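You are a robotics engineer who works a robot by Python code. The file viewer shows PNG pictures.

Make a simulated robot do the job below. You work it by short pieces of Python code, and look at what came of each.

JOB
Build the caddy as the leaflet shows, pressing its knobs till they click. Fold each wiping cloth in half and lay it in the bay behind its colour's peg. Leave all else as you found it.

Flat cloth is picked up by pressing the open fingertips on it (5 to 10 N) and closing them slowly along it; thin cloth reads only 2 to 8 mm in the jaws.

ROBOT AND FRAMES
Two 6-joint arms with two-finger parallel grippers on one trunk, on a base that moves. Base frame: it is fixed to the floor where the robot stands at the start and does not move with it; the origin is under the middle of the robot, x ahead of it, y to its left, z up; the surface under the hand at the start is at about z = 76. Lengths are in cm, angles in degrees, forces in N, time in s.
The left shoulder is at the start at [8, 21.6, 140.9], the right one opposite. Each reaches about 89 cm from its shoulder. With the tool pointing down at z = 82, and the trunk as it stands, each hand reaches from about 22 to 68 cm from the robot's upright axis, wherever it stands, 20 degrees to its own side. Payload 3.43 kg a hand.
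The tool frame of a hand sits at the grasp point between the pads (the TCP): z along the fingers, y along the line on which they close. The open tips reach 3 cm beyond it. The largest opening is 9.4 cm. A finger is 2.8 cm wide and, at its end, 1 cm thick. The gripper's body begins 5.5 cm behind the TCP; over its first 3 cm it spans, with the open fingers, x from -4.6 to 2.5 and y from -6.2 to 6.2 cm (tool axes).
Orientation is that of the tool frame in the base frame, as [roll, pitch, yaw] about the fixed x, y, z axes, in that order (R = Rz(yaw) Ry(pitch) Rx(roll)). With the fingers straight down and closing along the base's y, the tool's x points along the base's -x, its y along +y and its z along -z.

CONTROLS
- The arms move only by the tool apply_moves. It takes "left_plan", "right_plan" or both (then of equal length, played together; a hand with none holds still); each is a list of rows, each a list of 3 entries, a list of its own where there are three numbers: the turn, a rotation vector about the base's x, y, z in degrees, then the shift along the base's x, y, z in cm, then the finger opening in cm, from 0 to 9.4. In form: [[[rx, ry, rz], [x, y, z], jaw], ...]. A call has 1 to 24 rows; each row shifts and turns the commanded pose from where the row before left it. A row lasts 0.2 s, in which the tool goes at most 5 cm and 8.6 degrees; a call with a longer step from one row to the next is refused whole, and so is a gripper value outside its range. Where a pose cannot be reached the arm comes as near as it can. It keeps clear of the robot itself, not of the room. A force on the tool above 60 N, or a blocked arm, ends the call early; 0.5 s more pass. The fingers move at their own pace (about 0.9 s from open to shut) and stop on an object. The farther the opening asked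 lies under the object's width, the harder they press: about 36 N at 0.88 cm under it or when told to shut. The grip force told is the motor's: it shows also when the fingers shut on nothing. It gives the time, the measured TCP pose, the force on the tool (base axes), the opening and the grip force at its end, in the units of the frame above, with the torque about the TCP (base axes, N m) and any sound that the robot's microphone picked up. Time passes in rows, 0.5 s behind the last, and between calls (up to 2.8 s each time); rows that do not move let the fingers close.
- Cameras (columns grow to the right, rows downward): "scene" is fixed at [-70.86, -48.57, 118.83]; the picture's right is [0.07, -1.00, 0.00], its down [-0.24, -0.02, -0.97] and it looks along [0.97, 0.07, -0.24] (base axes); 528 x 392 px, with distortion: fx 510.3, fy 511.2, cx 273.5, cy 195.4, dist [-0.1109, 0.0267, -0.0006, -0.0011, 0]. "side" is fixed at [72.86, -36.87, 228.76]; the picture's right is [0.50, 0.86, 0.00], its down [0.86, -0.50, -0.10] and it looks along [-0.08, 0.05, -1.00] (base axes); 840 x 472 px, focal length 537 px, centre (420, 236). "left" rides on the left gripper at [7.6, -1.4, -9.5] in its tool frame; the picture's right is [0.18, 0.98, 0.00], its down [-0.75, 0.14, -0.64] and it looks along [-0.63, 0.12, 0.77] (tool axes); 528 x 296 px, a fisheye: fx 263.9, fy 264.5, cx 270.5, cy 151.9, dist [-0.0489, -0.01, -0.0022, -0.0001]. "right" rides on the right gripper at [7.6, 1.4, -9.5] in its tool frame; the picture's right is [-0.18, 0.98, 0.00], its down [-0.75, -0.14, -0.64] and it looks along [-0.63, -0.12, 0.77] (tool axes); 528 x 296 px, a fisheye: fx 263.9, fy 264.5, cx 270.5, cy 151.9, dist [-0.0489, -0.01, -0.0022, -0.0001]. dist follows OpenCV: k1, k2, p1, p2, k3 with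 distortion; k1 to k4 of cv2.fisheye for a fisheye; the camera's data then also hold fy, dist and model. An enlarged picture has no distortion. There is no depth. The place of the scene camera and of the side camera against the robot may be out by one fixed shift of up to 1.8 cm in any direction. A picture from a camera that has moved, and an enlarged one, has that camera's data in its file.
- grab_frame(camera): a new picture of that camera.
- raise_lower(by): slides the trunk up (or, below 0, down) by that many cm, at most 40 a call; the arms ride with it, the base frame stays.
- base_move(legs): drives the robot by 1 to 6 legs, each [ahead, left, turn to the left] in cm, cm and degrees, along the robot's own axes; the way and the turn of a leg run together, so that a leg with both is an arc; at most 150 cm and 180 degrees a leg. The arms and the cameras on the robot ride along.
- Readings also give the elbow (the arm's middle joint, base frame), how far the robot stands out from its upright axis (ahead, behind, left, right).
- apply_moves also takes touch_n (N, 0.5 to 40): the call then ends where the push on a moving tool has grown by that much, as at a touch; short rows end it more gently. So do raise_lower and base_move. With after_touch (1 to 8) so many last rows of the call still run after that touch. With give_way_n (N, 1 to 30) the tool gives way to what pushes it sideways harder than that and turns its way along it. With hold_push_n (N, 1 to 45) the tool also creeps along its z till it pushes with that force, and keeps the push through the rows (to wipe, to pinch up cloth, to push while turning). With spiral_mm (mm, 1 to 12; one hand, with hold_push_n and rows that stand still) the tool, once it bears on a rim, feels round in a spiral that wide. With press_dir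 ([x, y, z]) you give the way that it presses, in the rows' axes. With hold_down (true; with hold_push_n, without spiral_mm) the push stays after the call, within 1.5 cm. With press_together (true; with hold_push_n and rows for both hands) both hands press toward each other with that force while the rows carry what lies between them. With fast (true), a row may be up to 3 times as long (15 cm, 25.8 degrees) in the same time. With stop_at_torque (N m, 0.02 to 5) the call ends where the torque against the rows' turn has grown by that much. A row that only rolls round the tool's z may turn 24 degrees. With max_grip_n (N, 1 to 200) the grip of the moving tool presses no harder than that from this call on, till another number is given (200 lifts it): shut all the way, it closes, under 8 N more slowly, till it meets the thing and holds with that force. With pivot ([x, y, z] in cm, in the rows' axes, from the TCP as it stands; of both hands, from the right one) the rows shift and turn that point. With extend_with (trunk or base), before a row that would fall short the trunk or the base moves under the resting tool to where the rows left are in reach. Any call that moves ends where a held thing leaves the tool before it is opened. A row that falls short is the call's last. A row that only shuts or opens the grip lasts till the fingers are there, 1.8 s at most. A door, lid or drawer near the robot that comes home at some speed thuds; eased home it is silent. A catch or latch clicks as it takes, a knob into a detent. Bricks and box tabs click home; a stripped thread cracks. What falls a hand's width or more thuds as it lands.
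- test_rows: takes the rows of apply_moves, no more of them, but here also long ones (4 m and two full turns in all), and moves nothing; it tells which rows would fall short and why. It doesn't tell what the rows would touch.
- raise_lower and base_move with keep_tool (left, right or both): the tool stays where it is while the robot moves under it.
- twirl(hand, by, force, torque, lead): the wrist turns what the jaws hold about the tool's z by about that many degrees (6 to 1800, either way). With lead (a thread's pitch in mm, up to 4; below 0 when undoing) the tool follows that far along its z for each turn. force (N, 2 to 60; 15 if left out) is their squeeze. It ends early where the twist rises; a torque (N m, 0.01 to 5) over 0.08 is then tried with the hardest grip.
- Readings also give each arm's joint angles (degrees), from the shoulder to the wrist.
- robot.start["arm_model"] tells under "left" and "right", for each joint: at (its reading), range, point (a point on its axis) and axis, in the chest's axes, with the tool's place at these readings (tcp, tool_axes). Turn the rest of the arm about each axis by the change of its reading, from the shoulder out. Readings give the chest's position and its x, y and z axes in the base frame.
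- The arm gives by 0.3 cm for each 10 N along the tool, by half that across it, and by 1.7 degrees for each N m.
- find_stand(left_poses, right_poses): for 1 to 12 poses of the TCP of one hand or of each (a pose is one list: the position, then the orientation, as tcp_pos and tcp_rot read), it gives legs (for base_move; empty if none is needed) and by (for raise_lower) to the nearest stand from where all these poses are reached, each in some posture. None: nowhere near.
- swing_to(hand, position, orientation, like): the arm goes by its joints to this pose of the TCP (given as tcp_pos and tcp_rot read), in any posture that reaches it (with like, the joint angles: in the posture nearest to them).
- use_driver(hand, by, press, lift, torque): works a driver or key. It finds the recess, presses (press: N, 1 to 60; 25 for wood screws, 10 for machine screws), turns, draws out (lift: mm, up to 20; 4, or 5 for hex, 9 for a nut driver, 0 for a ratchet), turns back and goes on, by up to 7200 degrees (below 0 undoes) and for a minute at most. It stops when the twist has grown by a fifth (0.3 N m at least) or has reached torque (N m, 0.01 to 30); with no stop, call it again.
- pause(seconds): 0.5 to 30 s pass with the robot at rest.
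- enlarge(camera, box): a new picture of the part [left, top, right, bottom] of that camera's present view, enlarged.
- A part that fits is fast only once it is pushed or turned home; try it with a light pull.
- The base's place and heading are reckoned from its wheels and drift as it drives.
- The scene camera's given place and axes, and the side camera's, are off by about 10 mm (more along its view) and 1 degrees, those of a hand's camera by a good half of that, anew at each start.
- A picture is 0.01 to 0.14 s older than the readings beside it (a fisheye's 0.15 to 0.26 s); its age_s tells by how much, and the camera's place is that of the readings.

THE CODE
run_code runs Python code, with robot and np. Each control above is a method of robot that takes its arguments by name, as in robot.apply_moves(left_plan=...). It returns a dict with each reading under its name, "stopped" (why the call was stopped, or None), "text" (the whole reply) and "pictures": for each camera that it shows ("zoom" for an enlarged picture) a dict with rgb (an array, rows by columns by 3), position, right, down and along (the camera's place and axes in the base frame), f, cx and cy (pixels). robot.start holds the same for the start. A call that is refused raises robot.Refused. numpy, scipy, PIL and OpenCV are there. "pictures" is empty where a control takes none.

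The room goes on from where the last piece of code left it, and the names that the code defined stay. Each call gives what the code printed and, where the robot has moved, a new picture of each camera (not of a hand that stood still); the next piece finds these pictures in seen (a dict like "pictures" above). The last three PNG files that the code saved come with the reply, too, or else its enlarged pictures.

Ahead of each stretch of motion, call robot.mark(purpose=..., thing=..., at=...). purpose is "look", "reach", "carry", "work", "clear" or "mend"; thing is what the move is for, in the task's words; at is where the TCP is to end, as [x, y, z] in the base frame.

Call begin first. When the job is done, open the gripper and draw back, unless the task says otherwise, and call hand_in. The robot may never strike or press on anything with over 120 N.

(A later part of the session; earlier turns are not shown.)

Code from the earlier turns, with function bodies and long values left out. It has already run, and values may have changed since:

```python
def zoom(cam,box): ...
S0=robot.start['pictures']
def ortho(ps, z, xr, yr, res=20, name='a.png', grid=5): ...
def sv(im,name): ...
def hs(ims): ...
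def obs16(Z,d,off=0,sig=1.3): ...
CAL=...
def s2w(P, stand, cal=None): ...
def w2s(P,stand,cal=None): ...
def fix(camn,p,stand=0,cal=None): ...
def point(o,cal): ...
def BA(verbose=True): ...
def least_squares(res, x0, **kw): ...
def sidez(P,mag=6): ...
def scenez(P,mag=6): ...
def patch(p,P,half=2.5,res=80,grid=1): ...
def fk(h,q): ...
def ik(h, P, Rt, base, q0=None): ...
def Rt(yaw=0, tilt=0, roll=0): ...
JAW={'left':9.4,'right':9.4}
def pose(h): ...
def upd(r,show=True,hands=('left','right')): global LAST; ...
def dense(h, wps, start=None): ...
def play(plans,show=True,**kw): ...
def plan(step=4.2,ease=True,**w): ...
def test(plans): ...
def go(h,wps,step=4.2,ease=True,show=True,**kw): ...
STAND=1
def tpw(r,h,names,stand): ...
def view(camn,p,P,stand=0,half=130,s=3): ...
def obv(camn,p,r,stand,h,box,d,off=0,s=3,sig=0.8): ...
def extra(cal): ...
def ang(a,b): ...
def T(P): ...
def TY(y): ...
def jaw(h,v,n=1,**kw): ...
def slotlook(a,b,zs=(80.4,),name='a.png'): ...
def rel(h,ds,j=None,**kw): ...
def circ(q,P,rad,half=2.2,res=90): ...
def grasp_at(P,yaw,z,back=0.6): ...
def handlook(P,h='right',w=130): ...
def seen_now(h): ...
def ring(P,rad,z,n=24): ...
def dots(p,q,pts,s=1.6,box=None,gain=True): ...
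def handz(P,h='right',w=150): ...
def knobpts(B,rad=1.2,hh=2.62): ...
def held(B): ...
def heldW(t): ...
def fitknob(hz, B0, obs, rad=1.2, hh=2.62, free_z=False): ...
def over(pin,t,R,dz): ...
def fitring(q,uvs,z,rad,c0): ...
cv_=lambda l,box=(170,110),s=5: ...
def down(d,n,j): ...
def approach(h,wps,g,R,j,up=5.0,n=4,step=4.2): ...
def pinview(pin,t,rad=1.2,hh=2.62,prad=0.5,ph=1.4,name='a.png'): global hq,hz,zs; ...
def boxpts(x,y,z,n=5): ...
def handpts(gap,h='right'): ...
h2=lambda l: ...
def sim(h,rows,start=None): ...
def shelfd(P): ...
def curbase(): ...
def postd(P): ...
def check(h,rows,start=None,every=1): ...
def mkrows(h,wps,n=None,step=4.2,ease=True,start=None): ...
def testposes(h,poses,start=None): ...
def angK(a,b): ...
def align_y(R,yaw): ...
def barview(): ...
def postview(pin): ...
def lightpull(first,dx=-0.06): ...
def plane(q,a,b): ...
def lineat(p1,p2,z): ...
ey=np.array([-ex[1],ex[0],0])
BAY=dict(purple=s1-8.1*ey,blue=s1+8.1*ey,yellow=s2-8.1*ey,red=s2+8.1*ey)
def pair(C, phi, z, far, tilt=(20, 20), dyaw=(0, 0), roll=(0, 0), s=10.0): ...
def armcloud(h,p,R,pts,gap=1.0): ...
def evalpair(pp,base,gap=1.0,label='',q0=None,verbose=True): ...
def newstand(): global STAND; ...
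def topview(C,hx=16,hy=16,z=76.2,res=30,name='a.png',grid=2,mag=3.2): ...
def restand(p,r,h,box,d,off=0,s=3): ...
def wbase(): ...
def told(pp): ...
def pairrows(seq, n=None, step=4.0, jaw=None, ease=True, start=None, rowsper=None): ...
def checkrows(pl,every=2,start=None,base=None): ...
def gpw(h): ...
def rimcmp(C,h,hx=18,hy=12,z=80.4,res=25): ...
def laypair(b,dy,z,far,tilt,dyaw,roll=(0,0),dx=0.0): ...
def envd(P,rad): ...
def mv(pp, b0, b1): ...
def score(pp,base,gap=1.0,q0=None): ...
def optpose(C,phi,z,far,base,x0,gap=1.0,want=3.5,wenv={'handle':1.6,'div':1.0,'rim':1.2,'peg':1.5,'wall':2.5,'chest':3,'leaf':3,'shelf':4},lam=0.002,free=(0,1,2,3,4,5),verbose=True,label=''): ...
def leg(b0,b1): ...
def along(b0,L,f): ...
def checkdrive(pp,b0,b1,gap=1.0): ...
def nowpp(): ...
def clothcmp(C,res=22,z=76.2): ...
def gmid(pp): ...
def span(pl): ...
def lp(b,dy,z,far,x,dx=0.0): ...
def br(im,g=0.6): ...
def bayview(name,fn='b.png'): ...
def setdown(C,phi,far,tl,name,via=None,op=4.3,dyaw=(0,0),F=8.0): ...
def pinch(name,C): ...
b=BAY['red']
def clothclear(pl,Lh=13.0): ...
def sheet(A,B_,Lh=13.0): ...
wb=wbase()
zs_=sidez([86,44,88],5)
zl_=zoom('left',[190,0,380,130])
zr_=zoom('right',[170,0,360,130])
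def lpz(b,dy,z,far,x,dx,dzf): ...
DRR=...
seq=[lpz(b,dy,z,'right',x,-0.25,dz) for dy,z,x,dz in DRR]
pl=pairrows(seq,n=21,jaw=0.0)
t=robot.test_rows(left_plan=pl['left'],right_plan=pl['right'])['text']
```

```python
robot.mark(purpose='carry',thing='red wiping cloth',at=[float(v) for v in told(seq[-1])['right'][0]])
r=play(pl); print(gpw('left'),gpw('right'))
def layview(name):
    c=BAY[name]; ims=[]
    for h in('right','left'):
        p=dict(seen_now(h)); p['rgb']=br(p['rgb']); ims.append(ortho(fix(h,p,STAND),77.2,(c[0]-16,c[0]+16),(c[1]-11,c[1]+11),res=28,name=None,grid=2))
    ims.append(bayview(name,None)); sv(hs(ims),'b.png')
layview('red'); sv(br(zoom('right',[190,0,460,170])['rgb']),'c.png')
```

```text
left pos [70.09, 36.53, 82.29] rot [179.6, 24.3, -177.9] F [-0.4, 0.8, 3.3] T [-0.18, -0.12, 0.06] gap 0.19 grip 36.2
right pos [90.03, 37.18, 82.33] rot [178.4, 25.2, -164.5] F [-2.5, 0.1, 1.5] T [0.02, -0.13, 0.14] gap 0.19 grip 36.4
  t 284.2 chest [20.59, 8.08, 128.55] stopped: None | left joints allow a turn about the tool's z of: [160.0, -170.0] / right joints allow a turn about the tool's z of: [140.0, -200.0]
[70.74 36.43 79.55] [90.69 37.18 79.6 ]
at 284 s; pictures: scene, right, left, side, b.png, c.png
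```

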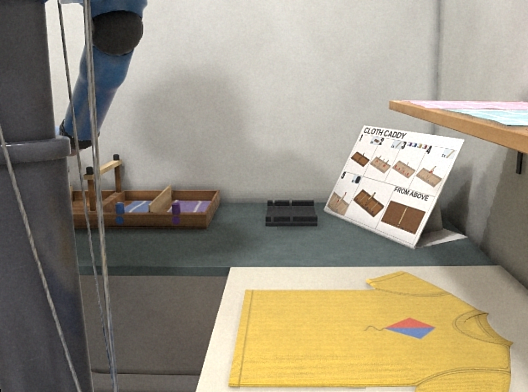

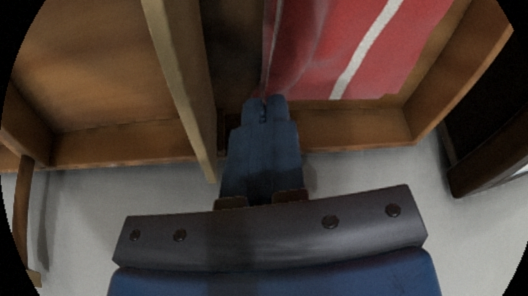

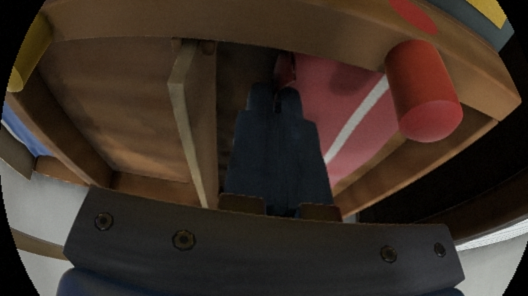

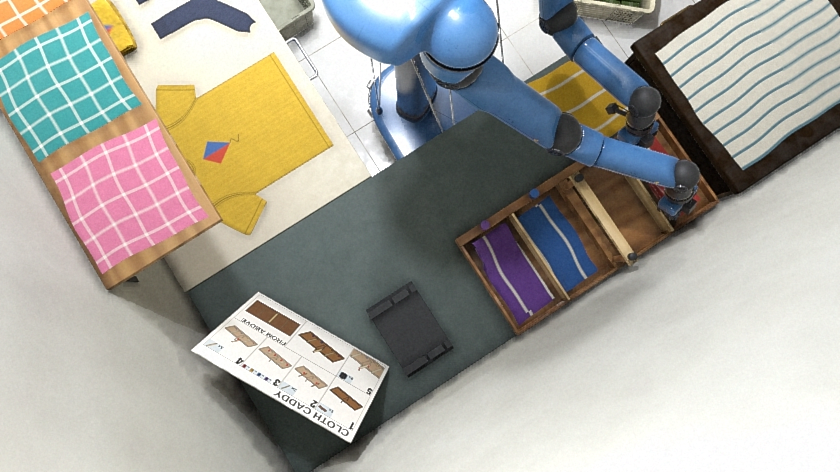

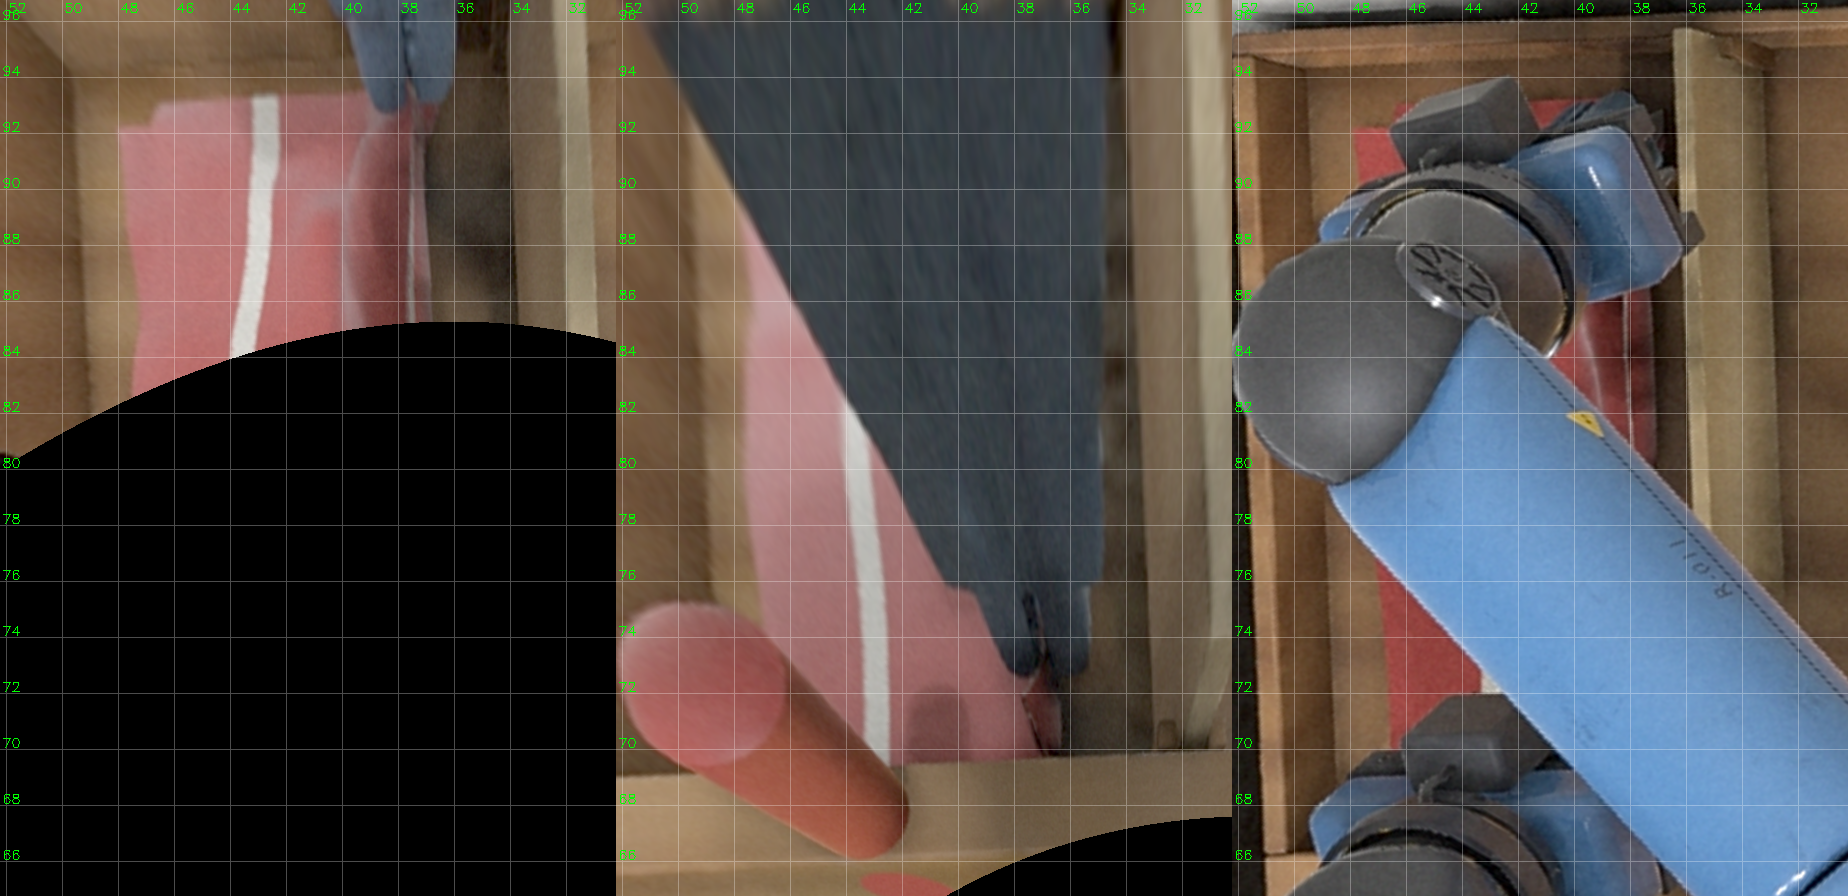

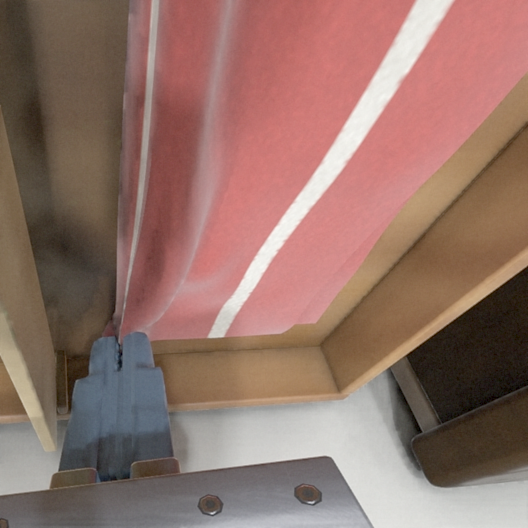

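```python
im=ortho(fix('side',S0['side']),76.2,(34,67),(20,52),res=30,name='a.png',grid=2)
bY=BAY['yellow']; cz=wbase()[3]; CY=(50.8,35.4)
for bp in[(9,8,25,cz),(8,8,30,cz),(11,8,30,cz),(10,8,20,cz)]:
    print(bp)
    for z,tl in((76.7,(16,22)),(84,(17,24)),(91,(20,28))):
        evalpair(pair(CY,1.5,z,'right',tl,(0,0),(0,0),10.3),bp,4.3,'  pick %.0f'%z)
for bl in[(21.5,7.5,28,cz),(22.5,7,20,cz),(24,7,10,cz)]:
    print(bl)
    for dy,z,x0 in((-1,97.4,(27,28,12,-5,0,-5)),(-5.3,89,(27,27,8,-10,-22,-24)),(0,86,(27,26,10,-8,-10,-12)),(4.4,79.6,(26,25,12,-5,0,0))):
        optpose((bY+ey*dy)[:2],2.4,z,'right',bl,x0,gap=0.3,label='  %.1f %.1f'%(dy,z),want=2.5,wenv={'handle':1.0,'div':1.2,'rim':1.2,'peg':1.5,'wall':2.5,'chest':3})
```

```text
(9, 8, 25, 128.55)
  pick 77 L e0.0 [-16. -15. 122.   3. -85.  -7.] R e0.0 [-30.  30.  67. -13. -87.  53.] arms 6.3 {'div': 3.6, 'rim': 1.1, 'peg': 1.9}
  pick 84 L e0.0 [-16. -12. 133.   3. -97.  -7.] R e0.0 [-31.  31.  79. -14. -99.  51.] arms 6.4 {'div': 4.0, 'rim': 4.0, 'peg': 1.4}
  pick 91 L e0.0 [ -15.   -8.  143.    4. -107.   -6.] R e0.0 [ -32.   33.   87.  -17. -108.   48.] arms 6.3 {}
(8, 8, 30, 128.55)
  pick 77 L e0.0 [-22. -10. 118.   3. -86.  -7.] R e0.0 [-25.  27.  72. -13. -89.  52.] arms 6.3 {'div': 3.6, 'rim': 1.1, 'peg': 1.9}
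  pick 84 L e0.0 [-21.  -7. 129.   3. -97.  -6.] R e0.0 [ -25.   28.   82.  -14. -100.   50.] arms 6.4 {'div': 4.0, 'rim': 4.0, 'peg': 1.4}
  pick 91 L e0.0 [ -21.   -4.  138.    4. -107.   -6.] R e0.0 [ -26.   31.   91.  -17. -109.   47.] arms 5.9 {}
(11, 8, 30, 128.55)
  pick 77 L e0.0 [-21. -15. 122.   3. -85.  -8.] R e0.0 [-27.  24.  76. -13. -91.  55.] arms 6.3 {'div': 3.6, 'rim': 1.1, 'peg': 1.9}
  pick 84 L e0.0 [-20. -12. 133.   3. -97.  -7.] R e0.0 [ -28.   26.   87.  -14. -103.   52.] arms 6.4 {'div': 4.0, 'rim': 4.0, 'peg': 1.4}
  pick 91 L e0.0 [ -20.   -8.  143.    4. -107.   -6.] R e0.0 [ -29.   29.   95.  -18. -111.   49.] arms 6.4 {}
(10, 8, 20, 128.55)
  pick 77 L e0.0 [-10. -20. 126.   3. -84.  -8.] R e0.0 [-36.  32.  63. -13. -86.  54.] arms 6.3 {'div': 3.6, 'rim': 1.1, 'peg': 1.9}
  pick 84 L e0.0 [-10. -17. 137.   4. -96.  -8.] R e0.0 [-36.  33.  74. -14. -97.  52.] arms 6.4 {'div': 4.0, 'rim': 4.0, 'peg': 1.4}
  pick 91 L e0.1 [  -9.  -13.  147.    5. -106.   -7.] R e0.0 [ -37.   35.   83.  -17. -106.   49.] arms 6.4 {}
(21.5, 7.5, 28, 128.55)
  -1.0 97.4 [26. 29. 13. -6.  2. -6.] L e0.0 [ -33.   25.  112.    6. -108.    3.] R e0.0 [  -5.   38.   89.   -5. -102.   15.] arms 2.5 {'wall': 3.4}
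  -5.3 89.0 [ 22.  31.   9. -11. -16. -28.] L e0.0 [-26.  19.  98.  33. -92.  -9.] R e0.0 [ -8.  36.  76. -24. -98.  21.] arms 2.4 {'handle': 1.0, 'wall': 3.6}
  0.0 86.0 [ 26.  27.  10.  -8.  -9. -13.] L e0.0 [-27.  17. 100.  16. -92.  -6.] R e0.0 [-11.  35.  72. -19. -88.  25.] arms 2.5 {'handle': 3.9, 'wall': 3.6, 'peg': 4.1}
  4.4 79.6 [26. 25. 12. -5.  0.  0.] L e0.0 [-29.  14.  94.   1. -83.  -1.] R e0.0 [-11.  36.  60. -11. -72.  26.] arms 4.0 {'handle': 2.6, 'wall': 3.5, 'div': 1.5, 'rim': 1.6, 'peg': 2.4}
(22.5, 7, 20, 128.55)
  -1.0 97.4 [26. 28. 13. -5.  1. -6.] L e0.0 [ -25.   20.  120.    5. -112.    4.] R e0.0 [-15.  42.  82.  -8. -98.  17.] arms 2.5 {'wall': 3.5}
  -5.3 89.0 [ 23.  30.   8. -10. -19. -27.] L e0.0 [-19.  13. 108.  31. -94.  -7.] R e0.0 [-19.  42.  64. -27. -95.  27.] arms 2.4 {'handle': 1.0, 'wall': 3.6}
  0.0 86.0 [ 27.  26.  10.  -8. -10. -12.] L e0.0 [-20.  12. 109.  15. -95.  -4.] R e0.0 [-21.  40.  63. -22. -84.  30.] arms 2.5 {'handle': 4.1, 'wall': 3.6, 'peg': 4.1}
  4.4 79.6 [26. 25. 12. -5.  0.  0.] L e0.0 [-21.   8. 103.   1. -86.  -2.] R e0.0 [-20.  42.  48. -12. -67.  28.] arms 4.0 {'handle': 4.2, 'wall': 3.5, 'div': 1.5, 'rim': 1.6, 'peg': 2.4}
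(24, 7, 10, 128.55)
  -1.0 97.4 [27. 32. 12. -5. -1. -5.] L e0.0 [ -16.   11.  133.    4. -112.    5.] R e0.0 [-27.  46.  73. -11. -94.  20.] arms 2.7 {'wall': 3.5}
  -5.3 89.0 [ 24.  29.   7. -10. -20. -26.] L e0.0 [ -9.   6. 118.  30. -98.  -4.] R e0.0 [-30.  48.  52. -30. -90.  32.] arms 2.5 {'handle': 1.0, 'wall': 3.6}
  0.0 86.0 [ 27.  26.  10.  -8. -10. -12.] L e0.0 [ -9.   4. 119.  15. -98.  -4.] R e0.0 [-31.  47.  51. -22. -79.  32.] arms 3.5 {'handle': 4.1, 'wall': 3.6, 'peg': 4.1}
  4.4 79.6 [26. 25. 12. -5.  0.  0.] L e0.0 [-10.  -0. 113.   1. -87.  -2.] R e0.0 [-31.  52.  29. -13. -58.  31.] arms 4.0 {'wall': 3.5, 'div': 1.5, 'rim': 1.6, 'peg': 2.4}
at 284 s; pictures: a.png
```

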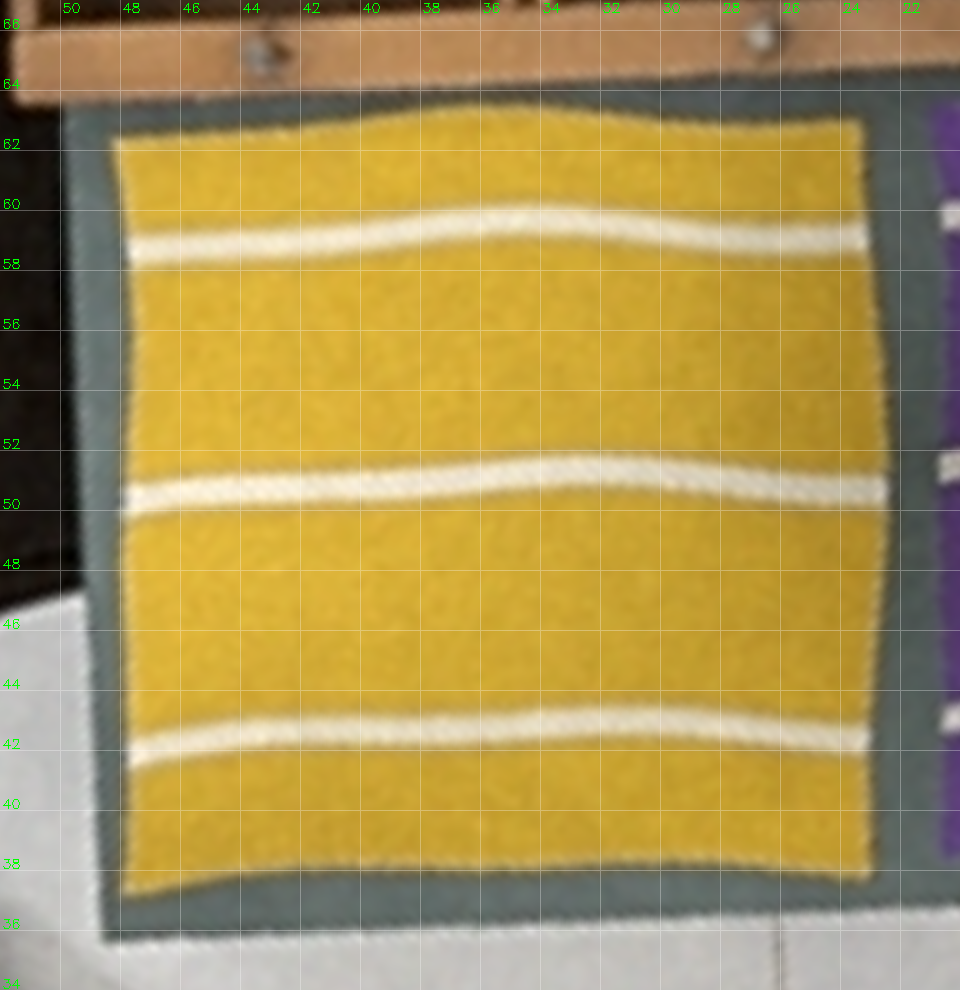

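```python
CY=(50.65,35.58); phY=0.55; bpY=(9.5,8,29,cz)
for z,tl in((76.5,(0,22)),(80,(2,22)),(84,(6,23)),(88.5,(12,25)),(91,(15,28))):
    evalpair(pair(CY,phY,z,'right',tl),bpY,4.3,'  pick %.1f %s'%(z,tl))
wb=wbase(); OP=4.3
HOV=mv(pair(CY,phY,88.5,'right',(13,25)),bpY,wb); H_=told(HOV); print({h:H_[h][0].round(1) for h in H_})
pL,RL=pose('left'); pR,RR_=pose('right')
wr=[(pR+[-0.3,0.1,3],RR_,1.4),(pR+[-2.5,0.4,7.5],RR_,1.8),(pR+[-9,0.8,9.3],Rt(10,20),3.0),(H_['right'][0],H_['right'][1],OP)]
wl=[(pL+[-0.3,0.1,3],RL,1.4),(pL+[-2.5,0.3,7.5],RL,1.8),(pL+[-9,0.5,9.3],RL,3.0),(H_['left'][0],H_['left'][1],OP)]
JAW0=dict(JAW); JAW['left']=JAW['right']=1.4
pl=plan(step=3.4,left=wl,right=wr); JAW.update(JAW0); print(len(pl['left']))
checkrows(pl,1); print(robot.test_rows(left_plan=pl['left'],right_plan=pl['right'])['text']); L=checkdrive(HOV,wb,bpY,OP); print(L)
```

```text
pick 76.5 (0, 22) L e0.0 [-19. -12. 120.   3. -86.  -9.] R e0.0 [-22.  33.  62.   0. -95.  50.] arms 9.3 {'div': 3.0, 'rim': 1.5, 'peg': 1.2}
  pick 80.0 (2, 22) L e0.0 [-19. -11. 125.   3. -92.  -9.] R e0.0 [ -23.   33.   70.   -2. -101.   51.] arms 8.9 {'div': 4.1, 'rim': 1.5, 'peg': 1.6}
  pick 84.0 (6, 23) L e0.0 [-19.  -9. 131.   4. -99.  -8.] R e0.0 [ -24.   32.   78.   -5. -106.   51.] arms 8.3 {'div': 4.3, 'rim': 3.8, 'peg': 1.6}
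  pick 88.5 (12, 25) L e0.0 [ -19.   -7.  137.    4. -105.   -8.] R e0.0 [ -26.   32.   86.  -10. -111.   50.] arms 7.3 {}
  pick 91.0 (15, 28) L e0.0 [ -18.   -6.  141.    5. -107.   -8.] R e0.0 [ -27.   32.   90.  -13. -113.   49.] arms 7.0 {}
{'right': array([71.1, 37.4, 91.2]), 'left': array([50.6, 36.5, 91.2])}
9
0 L e0.0 [-24.  18.  93.   2. -87.  -4.] R e0.0 [-13.  43.  51. -11. -71.  29.] arms 4.1 {'wall': 3.7, 'div': 1.1, 'rim': 2.5, 'peg': 2.4}
1 L e0.0 [-24.  18.  99.   2. -92.  -5.] R e0.0 [-13.  42.  58. -11. -77.  28.] arms 4.1 {'wall': 4.4, 'div': 2.3, 'rim': 4.5, 'peg': 2.9}
2 L e0.0 [-23.  17. 106.   2. -98.  -5.] R e0.0 [-15.  40.  66. -11. -84.  29.] arms 4.3 {'div': 4.6, 'peg': 3.4}
3 L e0.0 [ -22.   13.  113.    2. -102.   -5.] R e0.0 [-17.  39.  70. -12. -91.  33.] arms 4.6 {'peg': 4.4}
4 L e0.0 [ -22.    9.  120.    3. -104.   -6.] R e0.0 [-20.  38.  75. -13. -97.  37.] arms 5.1 {}
5 L e0.0 [ -21.    4.  126.    3. -106.   -6.] R e0.0 [ -22.   36.   79.  -13. -102.   41.] arms 5.6 {}
6 L e0.0 [ -20.   -1.  131.    4. -106.   -7.] R e0.0 [ -24.   34.   83.  -12. -106.   46.] arms 6.3 {}
7 L e0.0 [ -19.   -5.  135.    4. -106.   -7.] R e0.0 [ -26.   32.   85.  -12. -109.   49.] arms 6.8 {}
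8 L e0.0 [ -19.   -7.  137.    4. -105.   -8.] R e0.0 [ -26.   31.   87.  -11. -110.   50.] arms 7.0 {}
every row is in reach
drive [21.   8.  30.8] L e0.0 [ -19.   -7.  137.    4. -105.   -8.] R e0.0 [ -26.   31.   87.  -11. -110.   50.] arms 7.0 {}
drive [18.1  8.  30.3] L e0.0 [ -19.   -7.  137.    4. -105.   -8.] R e0.0 [ -26.   31.   87.  -11. -110.   50.] arms 7.0 {'peg': 4.7}
drive [15.2  8.  29.9] L e0.0 [ -19.   -7.  137.    4. -105.   -8.] R e0.0 [ -26.   31.   87.  -11. -110.   50.] arms 7.0 {'peg': 4.5}
drive [12.4  8.  29.4] L e0.0 [ -19.   -7.  137.    4. -105.   -8.] R e0.0 [ -26.   31.   87.  -11. -110.   50.] arms 7.0 {'peg': 4.8}
drive [ 9.5  8.  29. ] L e0.0 [ -19.   -7.  137.    4. -105.   -8.] R e0.0 [ -26.   31.   87.  -11. -110.   50.] arms 7.0 {}
[-9.938564816638532, 5.702670792153873, -1.753305314893332]
at 284 s; pictures: scene, side
```

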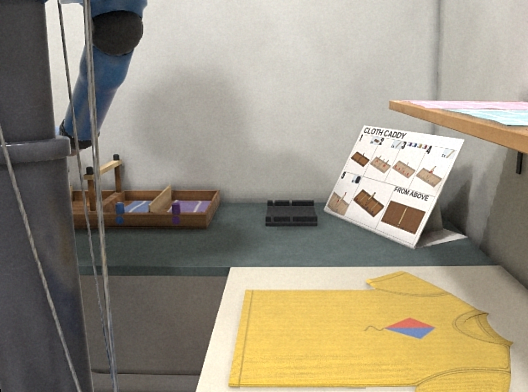

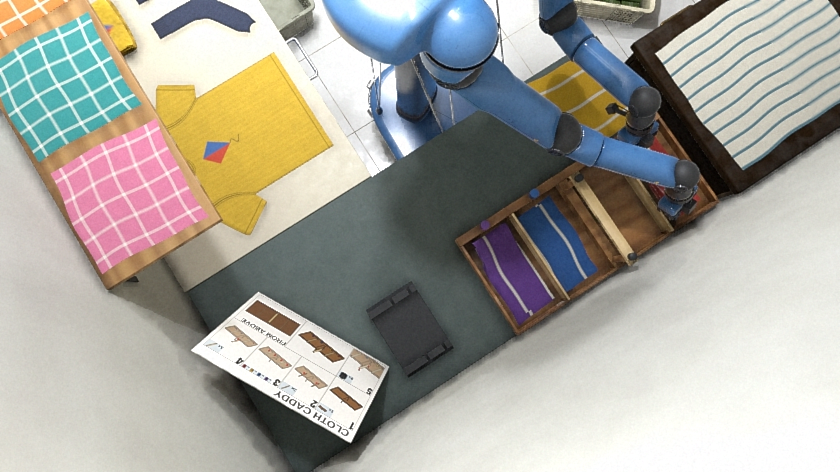

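```python
robot.mark(purpose='clear',thing='red wiping cloth',at=[float(v) for v in H_['right'][0]])
r=play({h:[[[0,0,0],[0,0,0],1.4]]+pl[h] for h in pl})
layview('red'); sv(br(sidez([88,39,78],6)['rgb'],0.75),'c.png')
```

```text
left pos [50.53, 36.54, 91.3] rot [-179.9, 24.5, -177.7] F [-1.9, 1.9, 1.8] T [-0.13, -0.19, 0.09] gap 4.21 grip 0.0
right pos [71.16, 37.37, 91.22] rot [-179.7, 12.8, -177.7] F [-0.1, 0.6, 1.1] T [-0.07, -0.05, -0.1] gap 4.19 grip 0.1
  t 287.1 chest [20.58, 8.07, 128.55] stopped: None | left joints allow a turn about the tool's z of: [160.0, -180.0] / right joints allow a turn about the tool's z of: [120.0, -220.0]
at 287 s; pictures: scene, right, left, side, b.png, c.png
```

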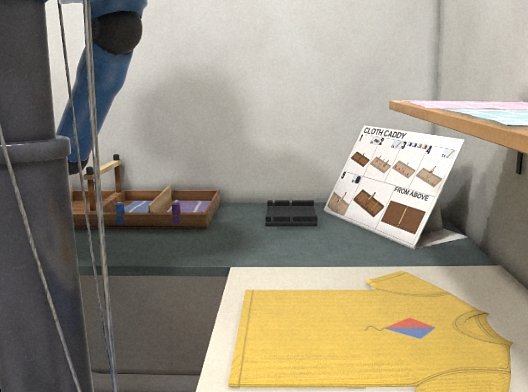

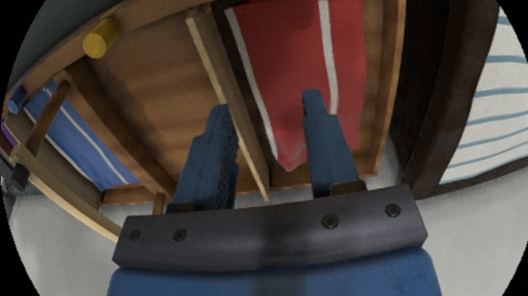

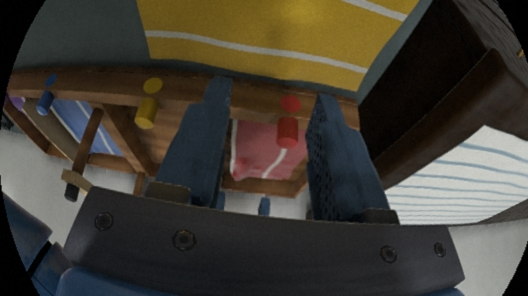

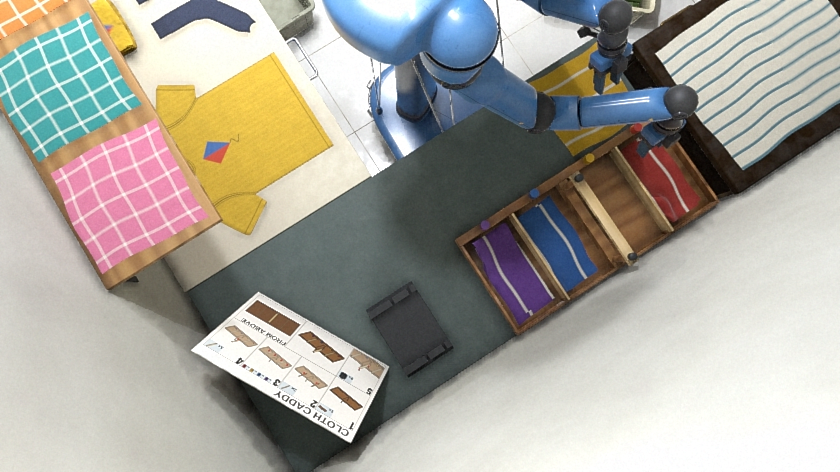

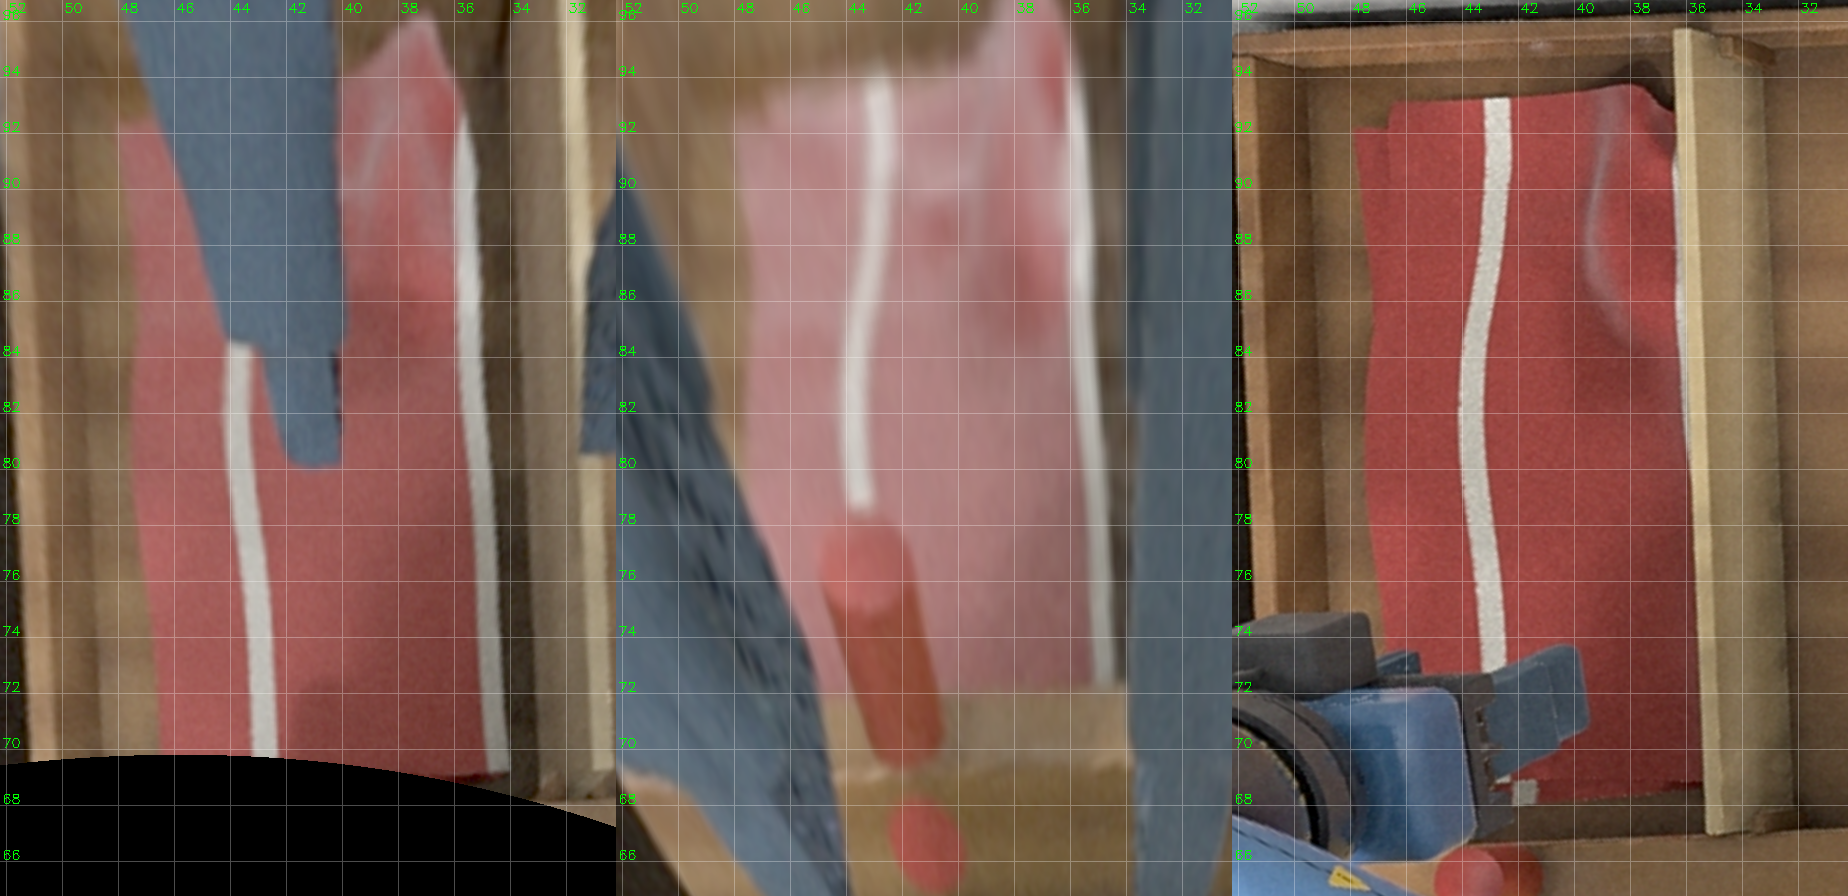

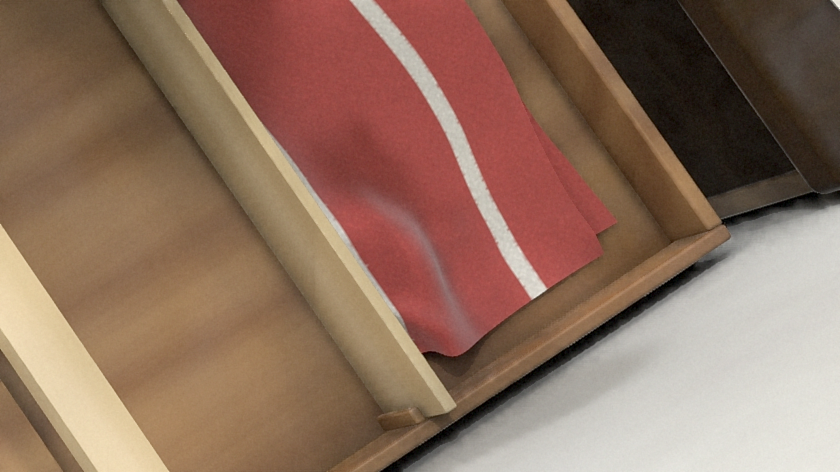

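```python
wb=wbase(); L=leg(wb,bpY)
robot.mark(purpose='reach',thing='yellow wiping cloth',at=[61.3,35.7,79.1])
r=upd(robot.base_move(legs=[L])); newstand(); print(wbase(),gpw('left'),gpw('right'))
sv(hs(clothcmp((51.5,35.5))),'a.png'); sv(rimcmp((72,36),'right',hx=12,hy=14),'b.png')
```

```text
left pos [40.04, 35.44, 91.32] rot [-179.9, 24.5, -179.5] F [-2.3, 0.8, 0.9] T [-0.13, -0.2, 0.07] gap 4.21 grip 0.1
right pos [60.66, 35.68, 91.25] rot [-179.7, 12.8, -179.5] F [-0.2, 0.3, 0.8] T [-0.02, -0.04, -0.09] gap 4.19 grip 0.1
  t 289.0 chest [9.2, 7.93, 128.55] stopped: None | 
(np.float64(9.56781676474091), np.float64(7.868687467834249), np.float64(28.982215573848677), 128.55) [40.7  35.34 88.58] [60.76 35.55 88.52]
at 289 s; pictures: scene, right, left, side, a.png, b.png
```

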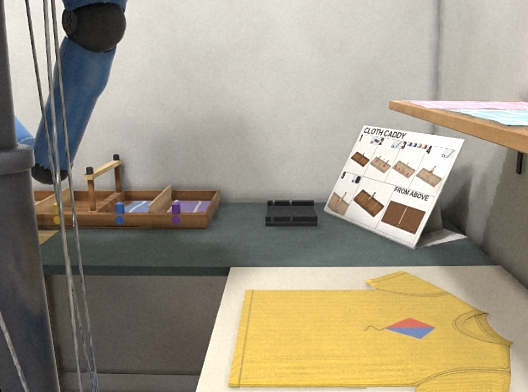

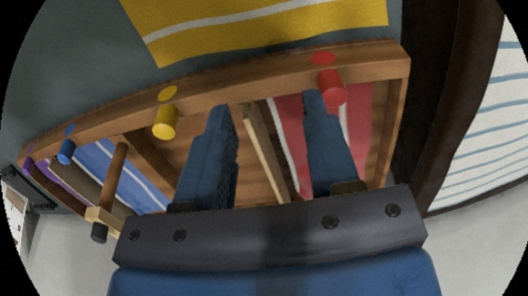

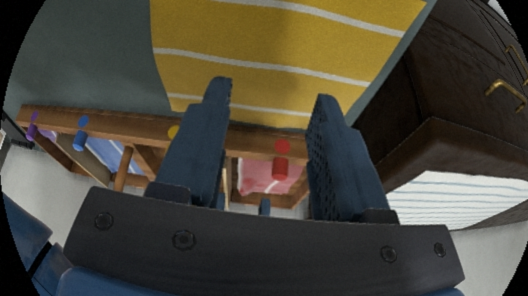

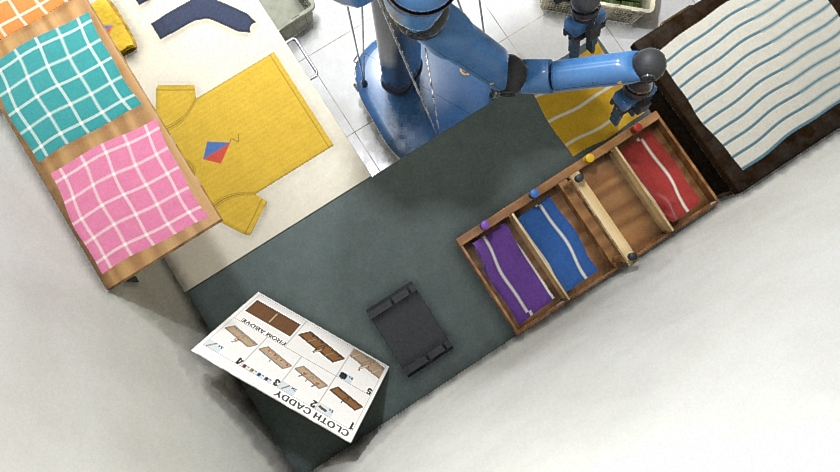

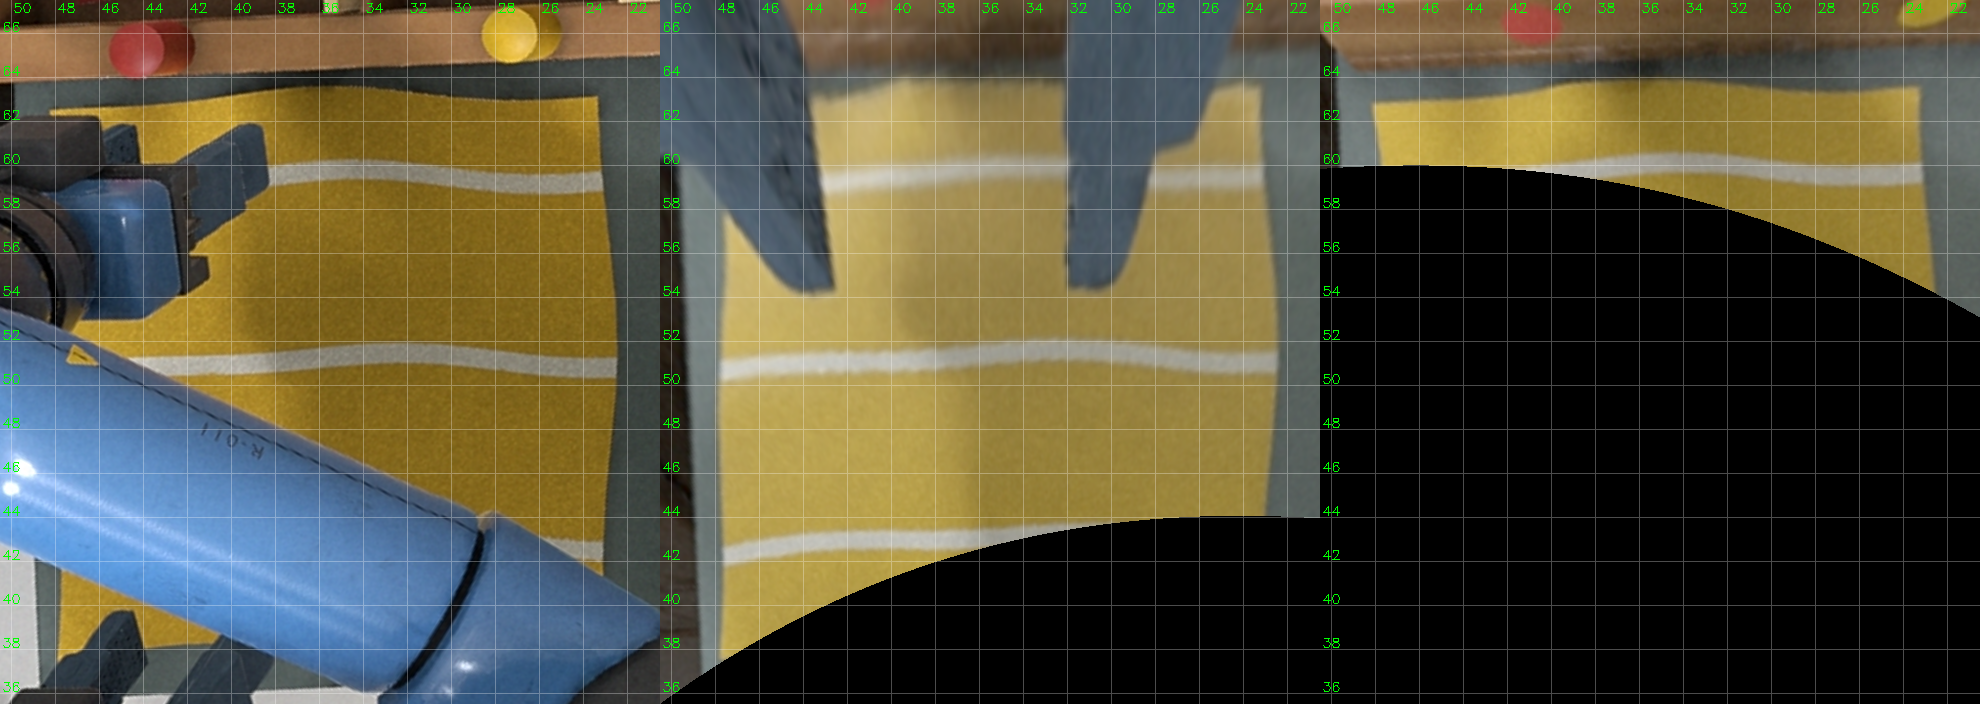

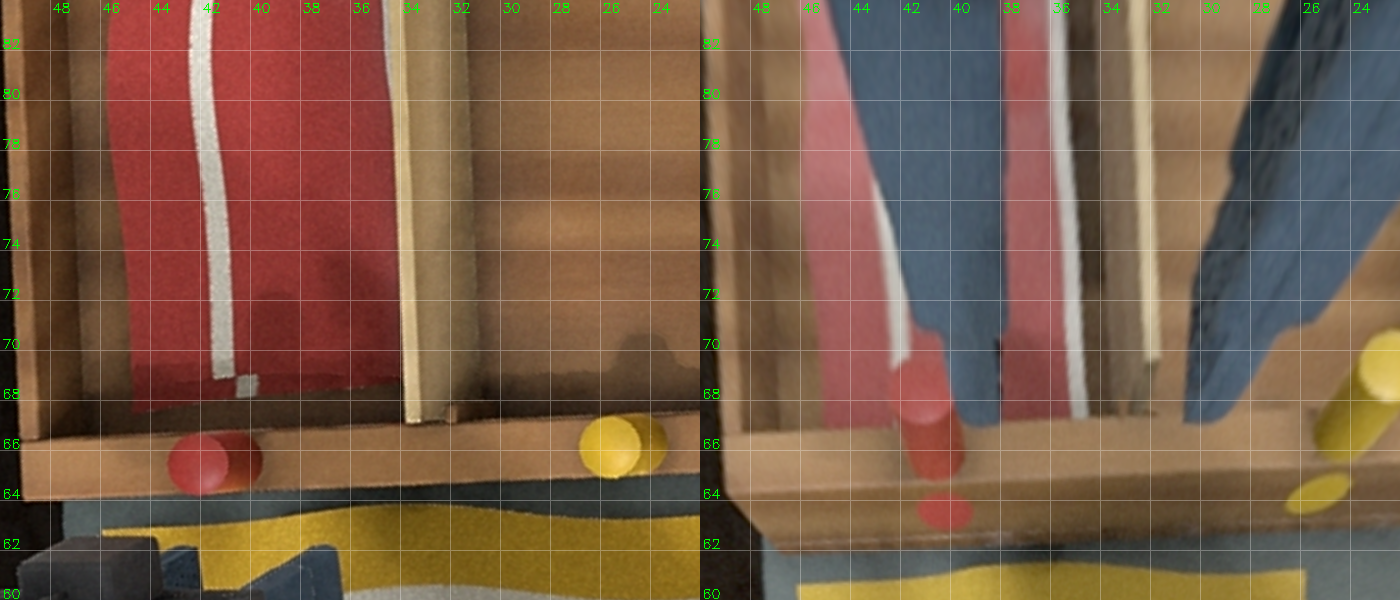

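```python
CAL['stand'][STAND][:2]+=[-0.27,0.05]
CY=(50.68,35.35)
def pz(z,tl,dzf):
    pp=pair(CY,phY,z,'right',tl); pp['right']=(pp['right'][0]+[0,0,dzf],pp['right'][1]); return pp
seq=[pz(84,(7,23),0),pz(80,(1.5,22),-0.1),pz(77.15,(0,22),-0.1)]
pl=pairrows(seq,step=2.6,jaw=4.3); checkrows(pl,1); t=robot.test_rows(left_plan=pl['left'],right_plan=pl['right'])['text']; print(t)
if t.startswith('every'):
    robot.mark(purpose='reach',thing='yellow wiping cloth',at=[float(v) for v in told(pz(76.67,(0,22),-0.1))['right'][0]])
    r=play(pl)
    if not r['stopped']:
        rows=[[[0,0,0],[0,0,-d],4.3] for d in (0.35,0.2,0,0,0)]
        r=play({'left':rows,'right':rows},hold_push_n=7.5,press_dir=[0,0,-1]); print(gpw('left'),gpw('right'))
```

```text
0 L e0.0 [ -19.   -7.  135.    4. -104.   -8.] R e0.0 [ -26.   31.   84.   -9. -109.   51.] arms 7.4 {'peg': 4.0}
1 L e0.0 [ -19.   -9.  131.    4. -100.   -8.] R e0.0 [ -24.   31.   80.   -6. -106.   51.] arms 7.9 {'div': 4.5, 'rim': 4.4, 'peg': 1.9}
2 L e0.0 [-19. -10. 128.   3. -96.  -8.] R e0.0 [ -23.   32.   74.   -4. -104.   51.] arms 8.5 {'div': 4.1, 'rim': 2.1, 'peg': 1.6}
3 L e0.0 [-19. -11. 124.   3. -92.  -8.] R e0.0 [ -22.   33.   69.   -1. -100.   50.] arms 9.0 {'div': 4.1, 'rim': 1.5, 'peg': 1.5}
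4 L e0.0 [-19. -12. 122.   3. -88.  -8.] R e0.0 [-22.  33.  65.  -0. -98.  50.] arms 9.2 {'div': 4.1, 'rim': 1.5, 'peg': 1.5}
5 L e0.0 [-19. -12. 120.   3. -87.  -8.] R e0.0 [-22.  33.  63.   0. -96.  50.] arms 9.3 {'div': 3.4, 'rim': 1.5, 'peg': 1.5}
every row is in reach
left pos [40.46, 35.31, 79.9] rot [179.7, 22.1, -179.5] F [-2.2, 0.9, 2.0] T [-0.2, -0.22, 0.21] gap 4.21 grip 0.1
right pos [61.44, 35.51, 79.67] rot [179.8, 0.1, -179.6] F [0.4, -0.3, 1.1] T [0.21, 0.06, 0.01] gap 4.19 grip 0.1
  t 291.2 chest [9.23, 7.94, 128.55] stopped: None | left joints allow a turn about the tool's z of: [160.0, -180.0] / right joints allow a turn about the tool's z of: [120.0, -220.0]
left pos [40.44, 35.31, 79.43] rot [179.8, 22.4, -179.5] F [-0.1, 2.6, 7.9] T [-0.3, -0.18, 0.18] gap 4.21 grip 0.1
right pos [61.42, 35.51, 79.13] rot [179.8, 0.3, -179.6] F [-1.0, -1.0, 7.6] T [-0.06, -0.14, 0.04] gap 4.19 grip 0.1
  t 292.4 chest [9.11, 7.86, 128.56] stopped: None | left joints allow a turn about the tool's z of: [160.0, -180.0] / right joints allow a turn about the tool's z of: [120.0, -220.0]
[40.73 35.27 76.68] [60.66 35.44 76.53]
at 292 s; pictures: scene, right, left, side
```

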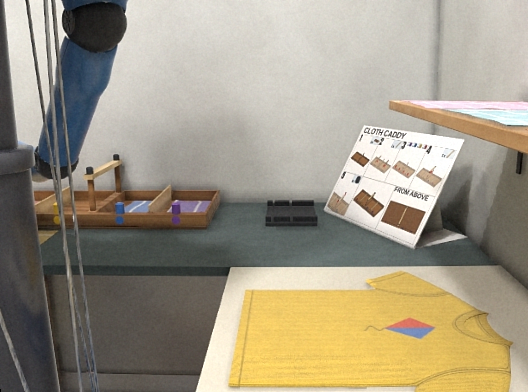

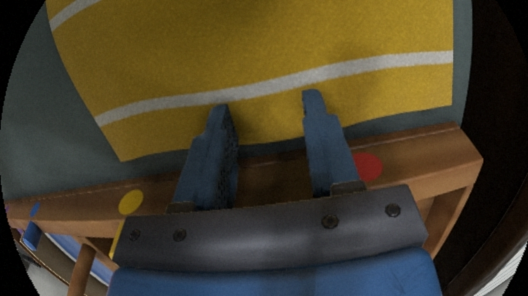

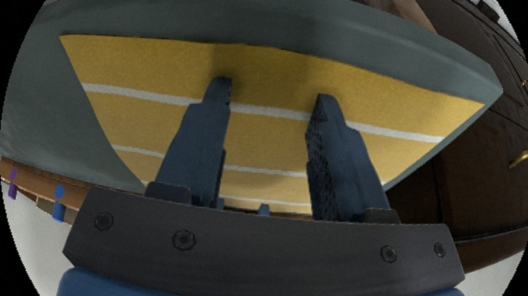

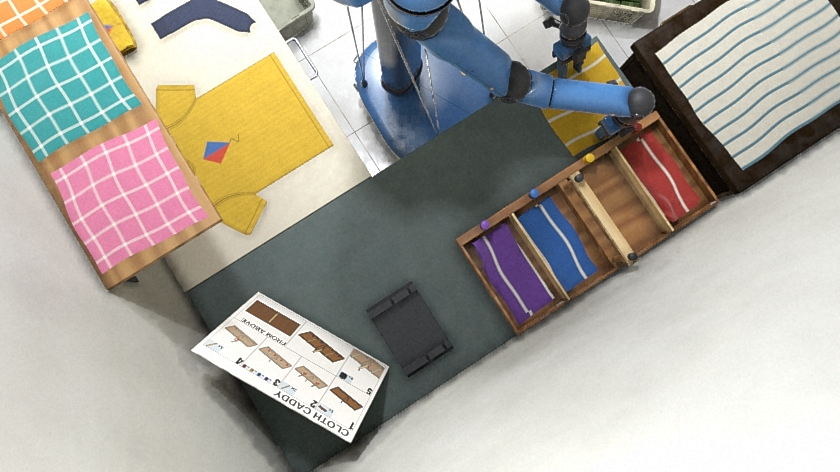

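```python
robot.mark(purpose='work',thing='yellow wiping cloth',at=[float(v) for v in pose('right')[0]])
rows=[[[0,0,0],[0,0,0],j] for j in (3.7,3.1,2.5,1.9,1.4,0.0,0.0)]
r=play({'left':rows,'right':rows},hold_push_n=7.5,press_dir=[0,0,-1]); print(gpw('left'),gpw('right'))
sv(hs(clothcmp((51.5,35.5))),'a.png')
sv(hs([br(zoom('right',[205,50,325,170])['rgb']),br(zoom('left',[215,30,335,150])['rgb'])]),'b.png')
```

```text
left pos [40.4, 35.32, 79.42] rot [179.8, 22.1, -179.3] F [-1.9, 3.8, 7.1] T [-0.08, -0.31, 0.07] gap 0.19 grip 36.5
right pos [61.44, 35.6, 79.15] rot [179.7, 0.4, -179.3] F [-3.3, -0.3, 7.8] T [-0.03, -0.32, 0.04] gap 0.76 grip 9.1
  t 300.0 chest [9.1, 7.9, 128.55] stopped: None | left joints allow a turn about the tool's z of: [160.0, -180.0] / right joints allow a turn about the tool's z of: [120.0, -220.0]
[40.67 35.28 76.67] [60.69 35.53 76.54]
at 300 s; pictures: scene, right, left, side, a.png, b.png
```

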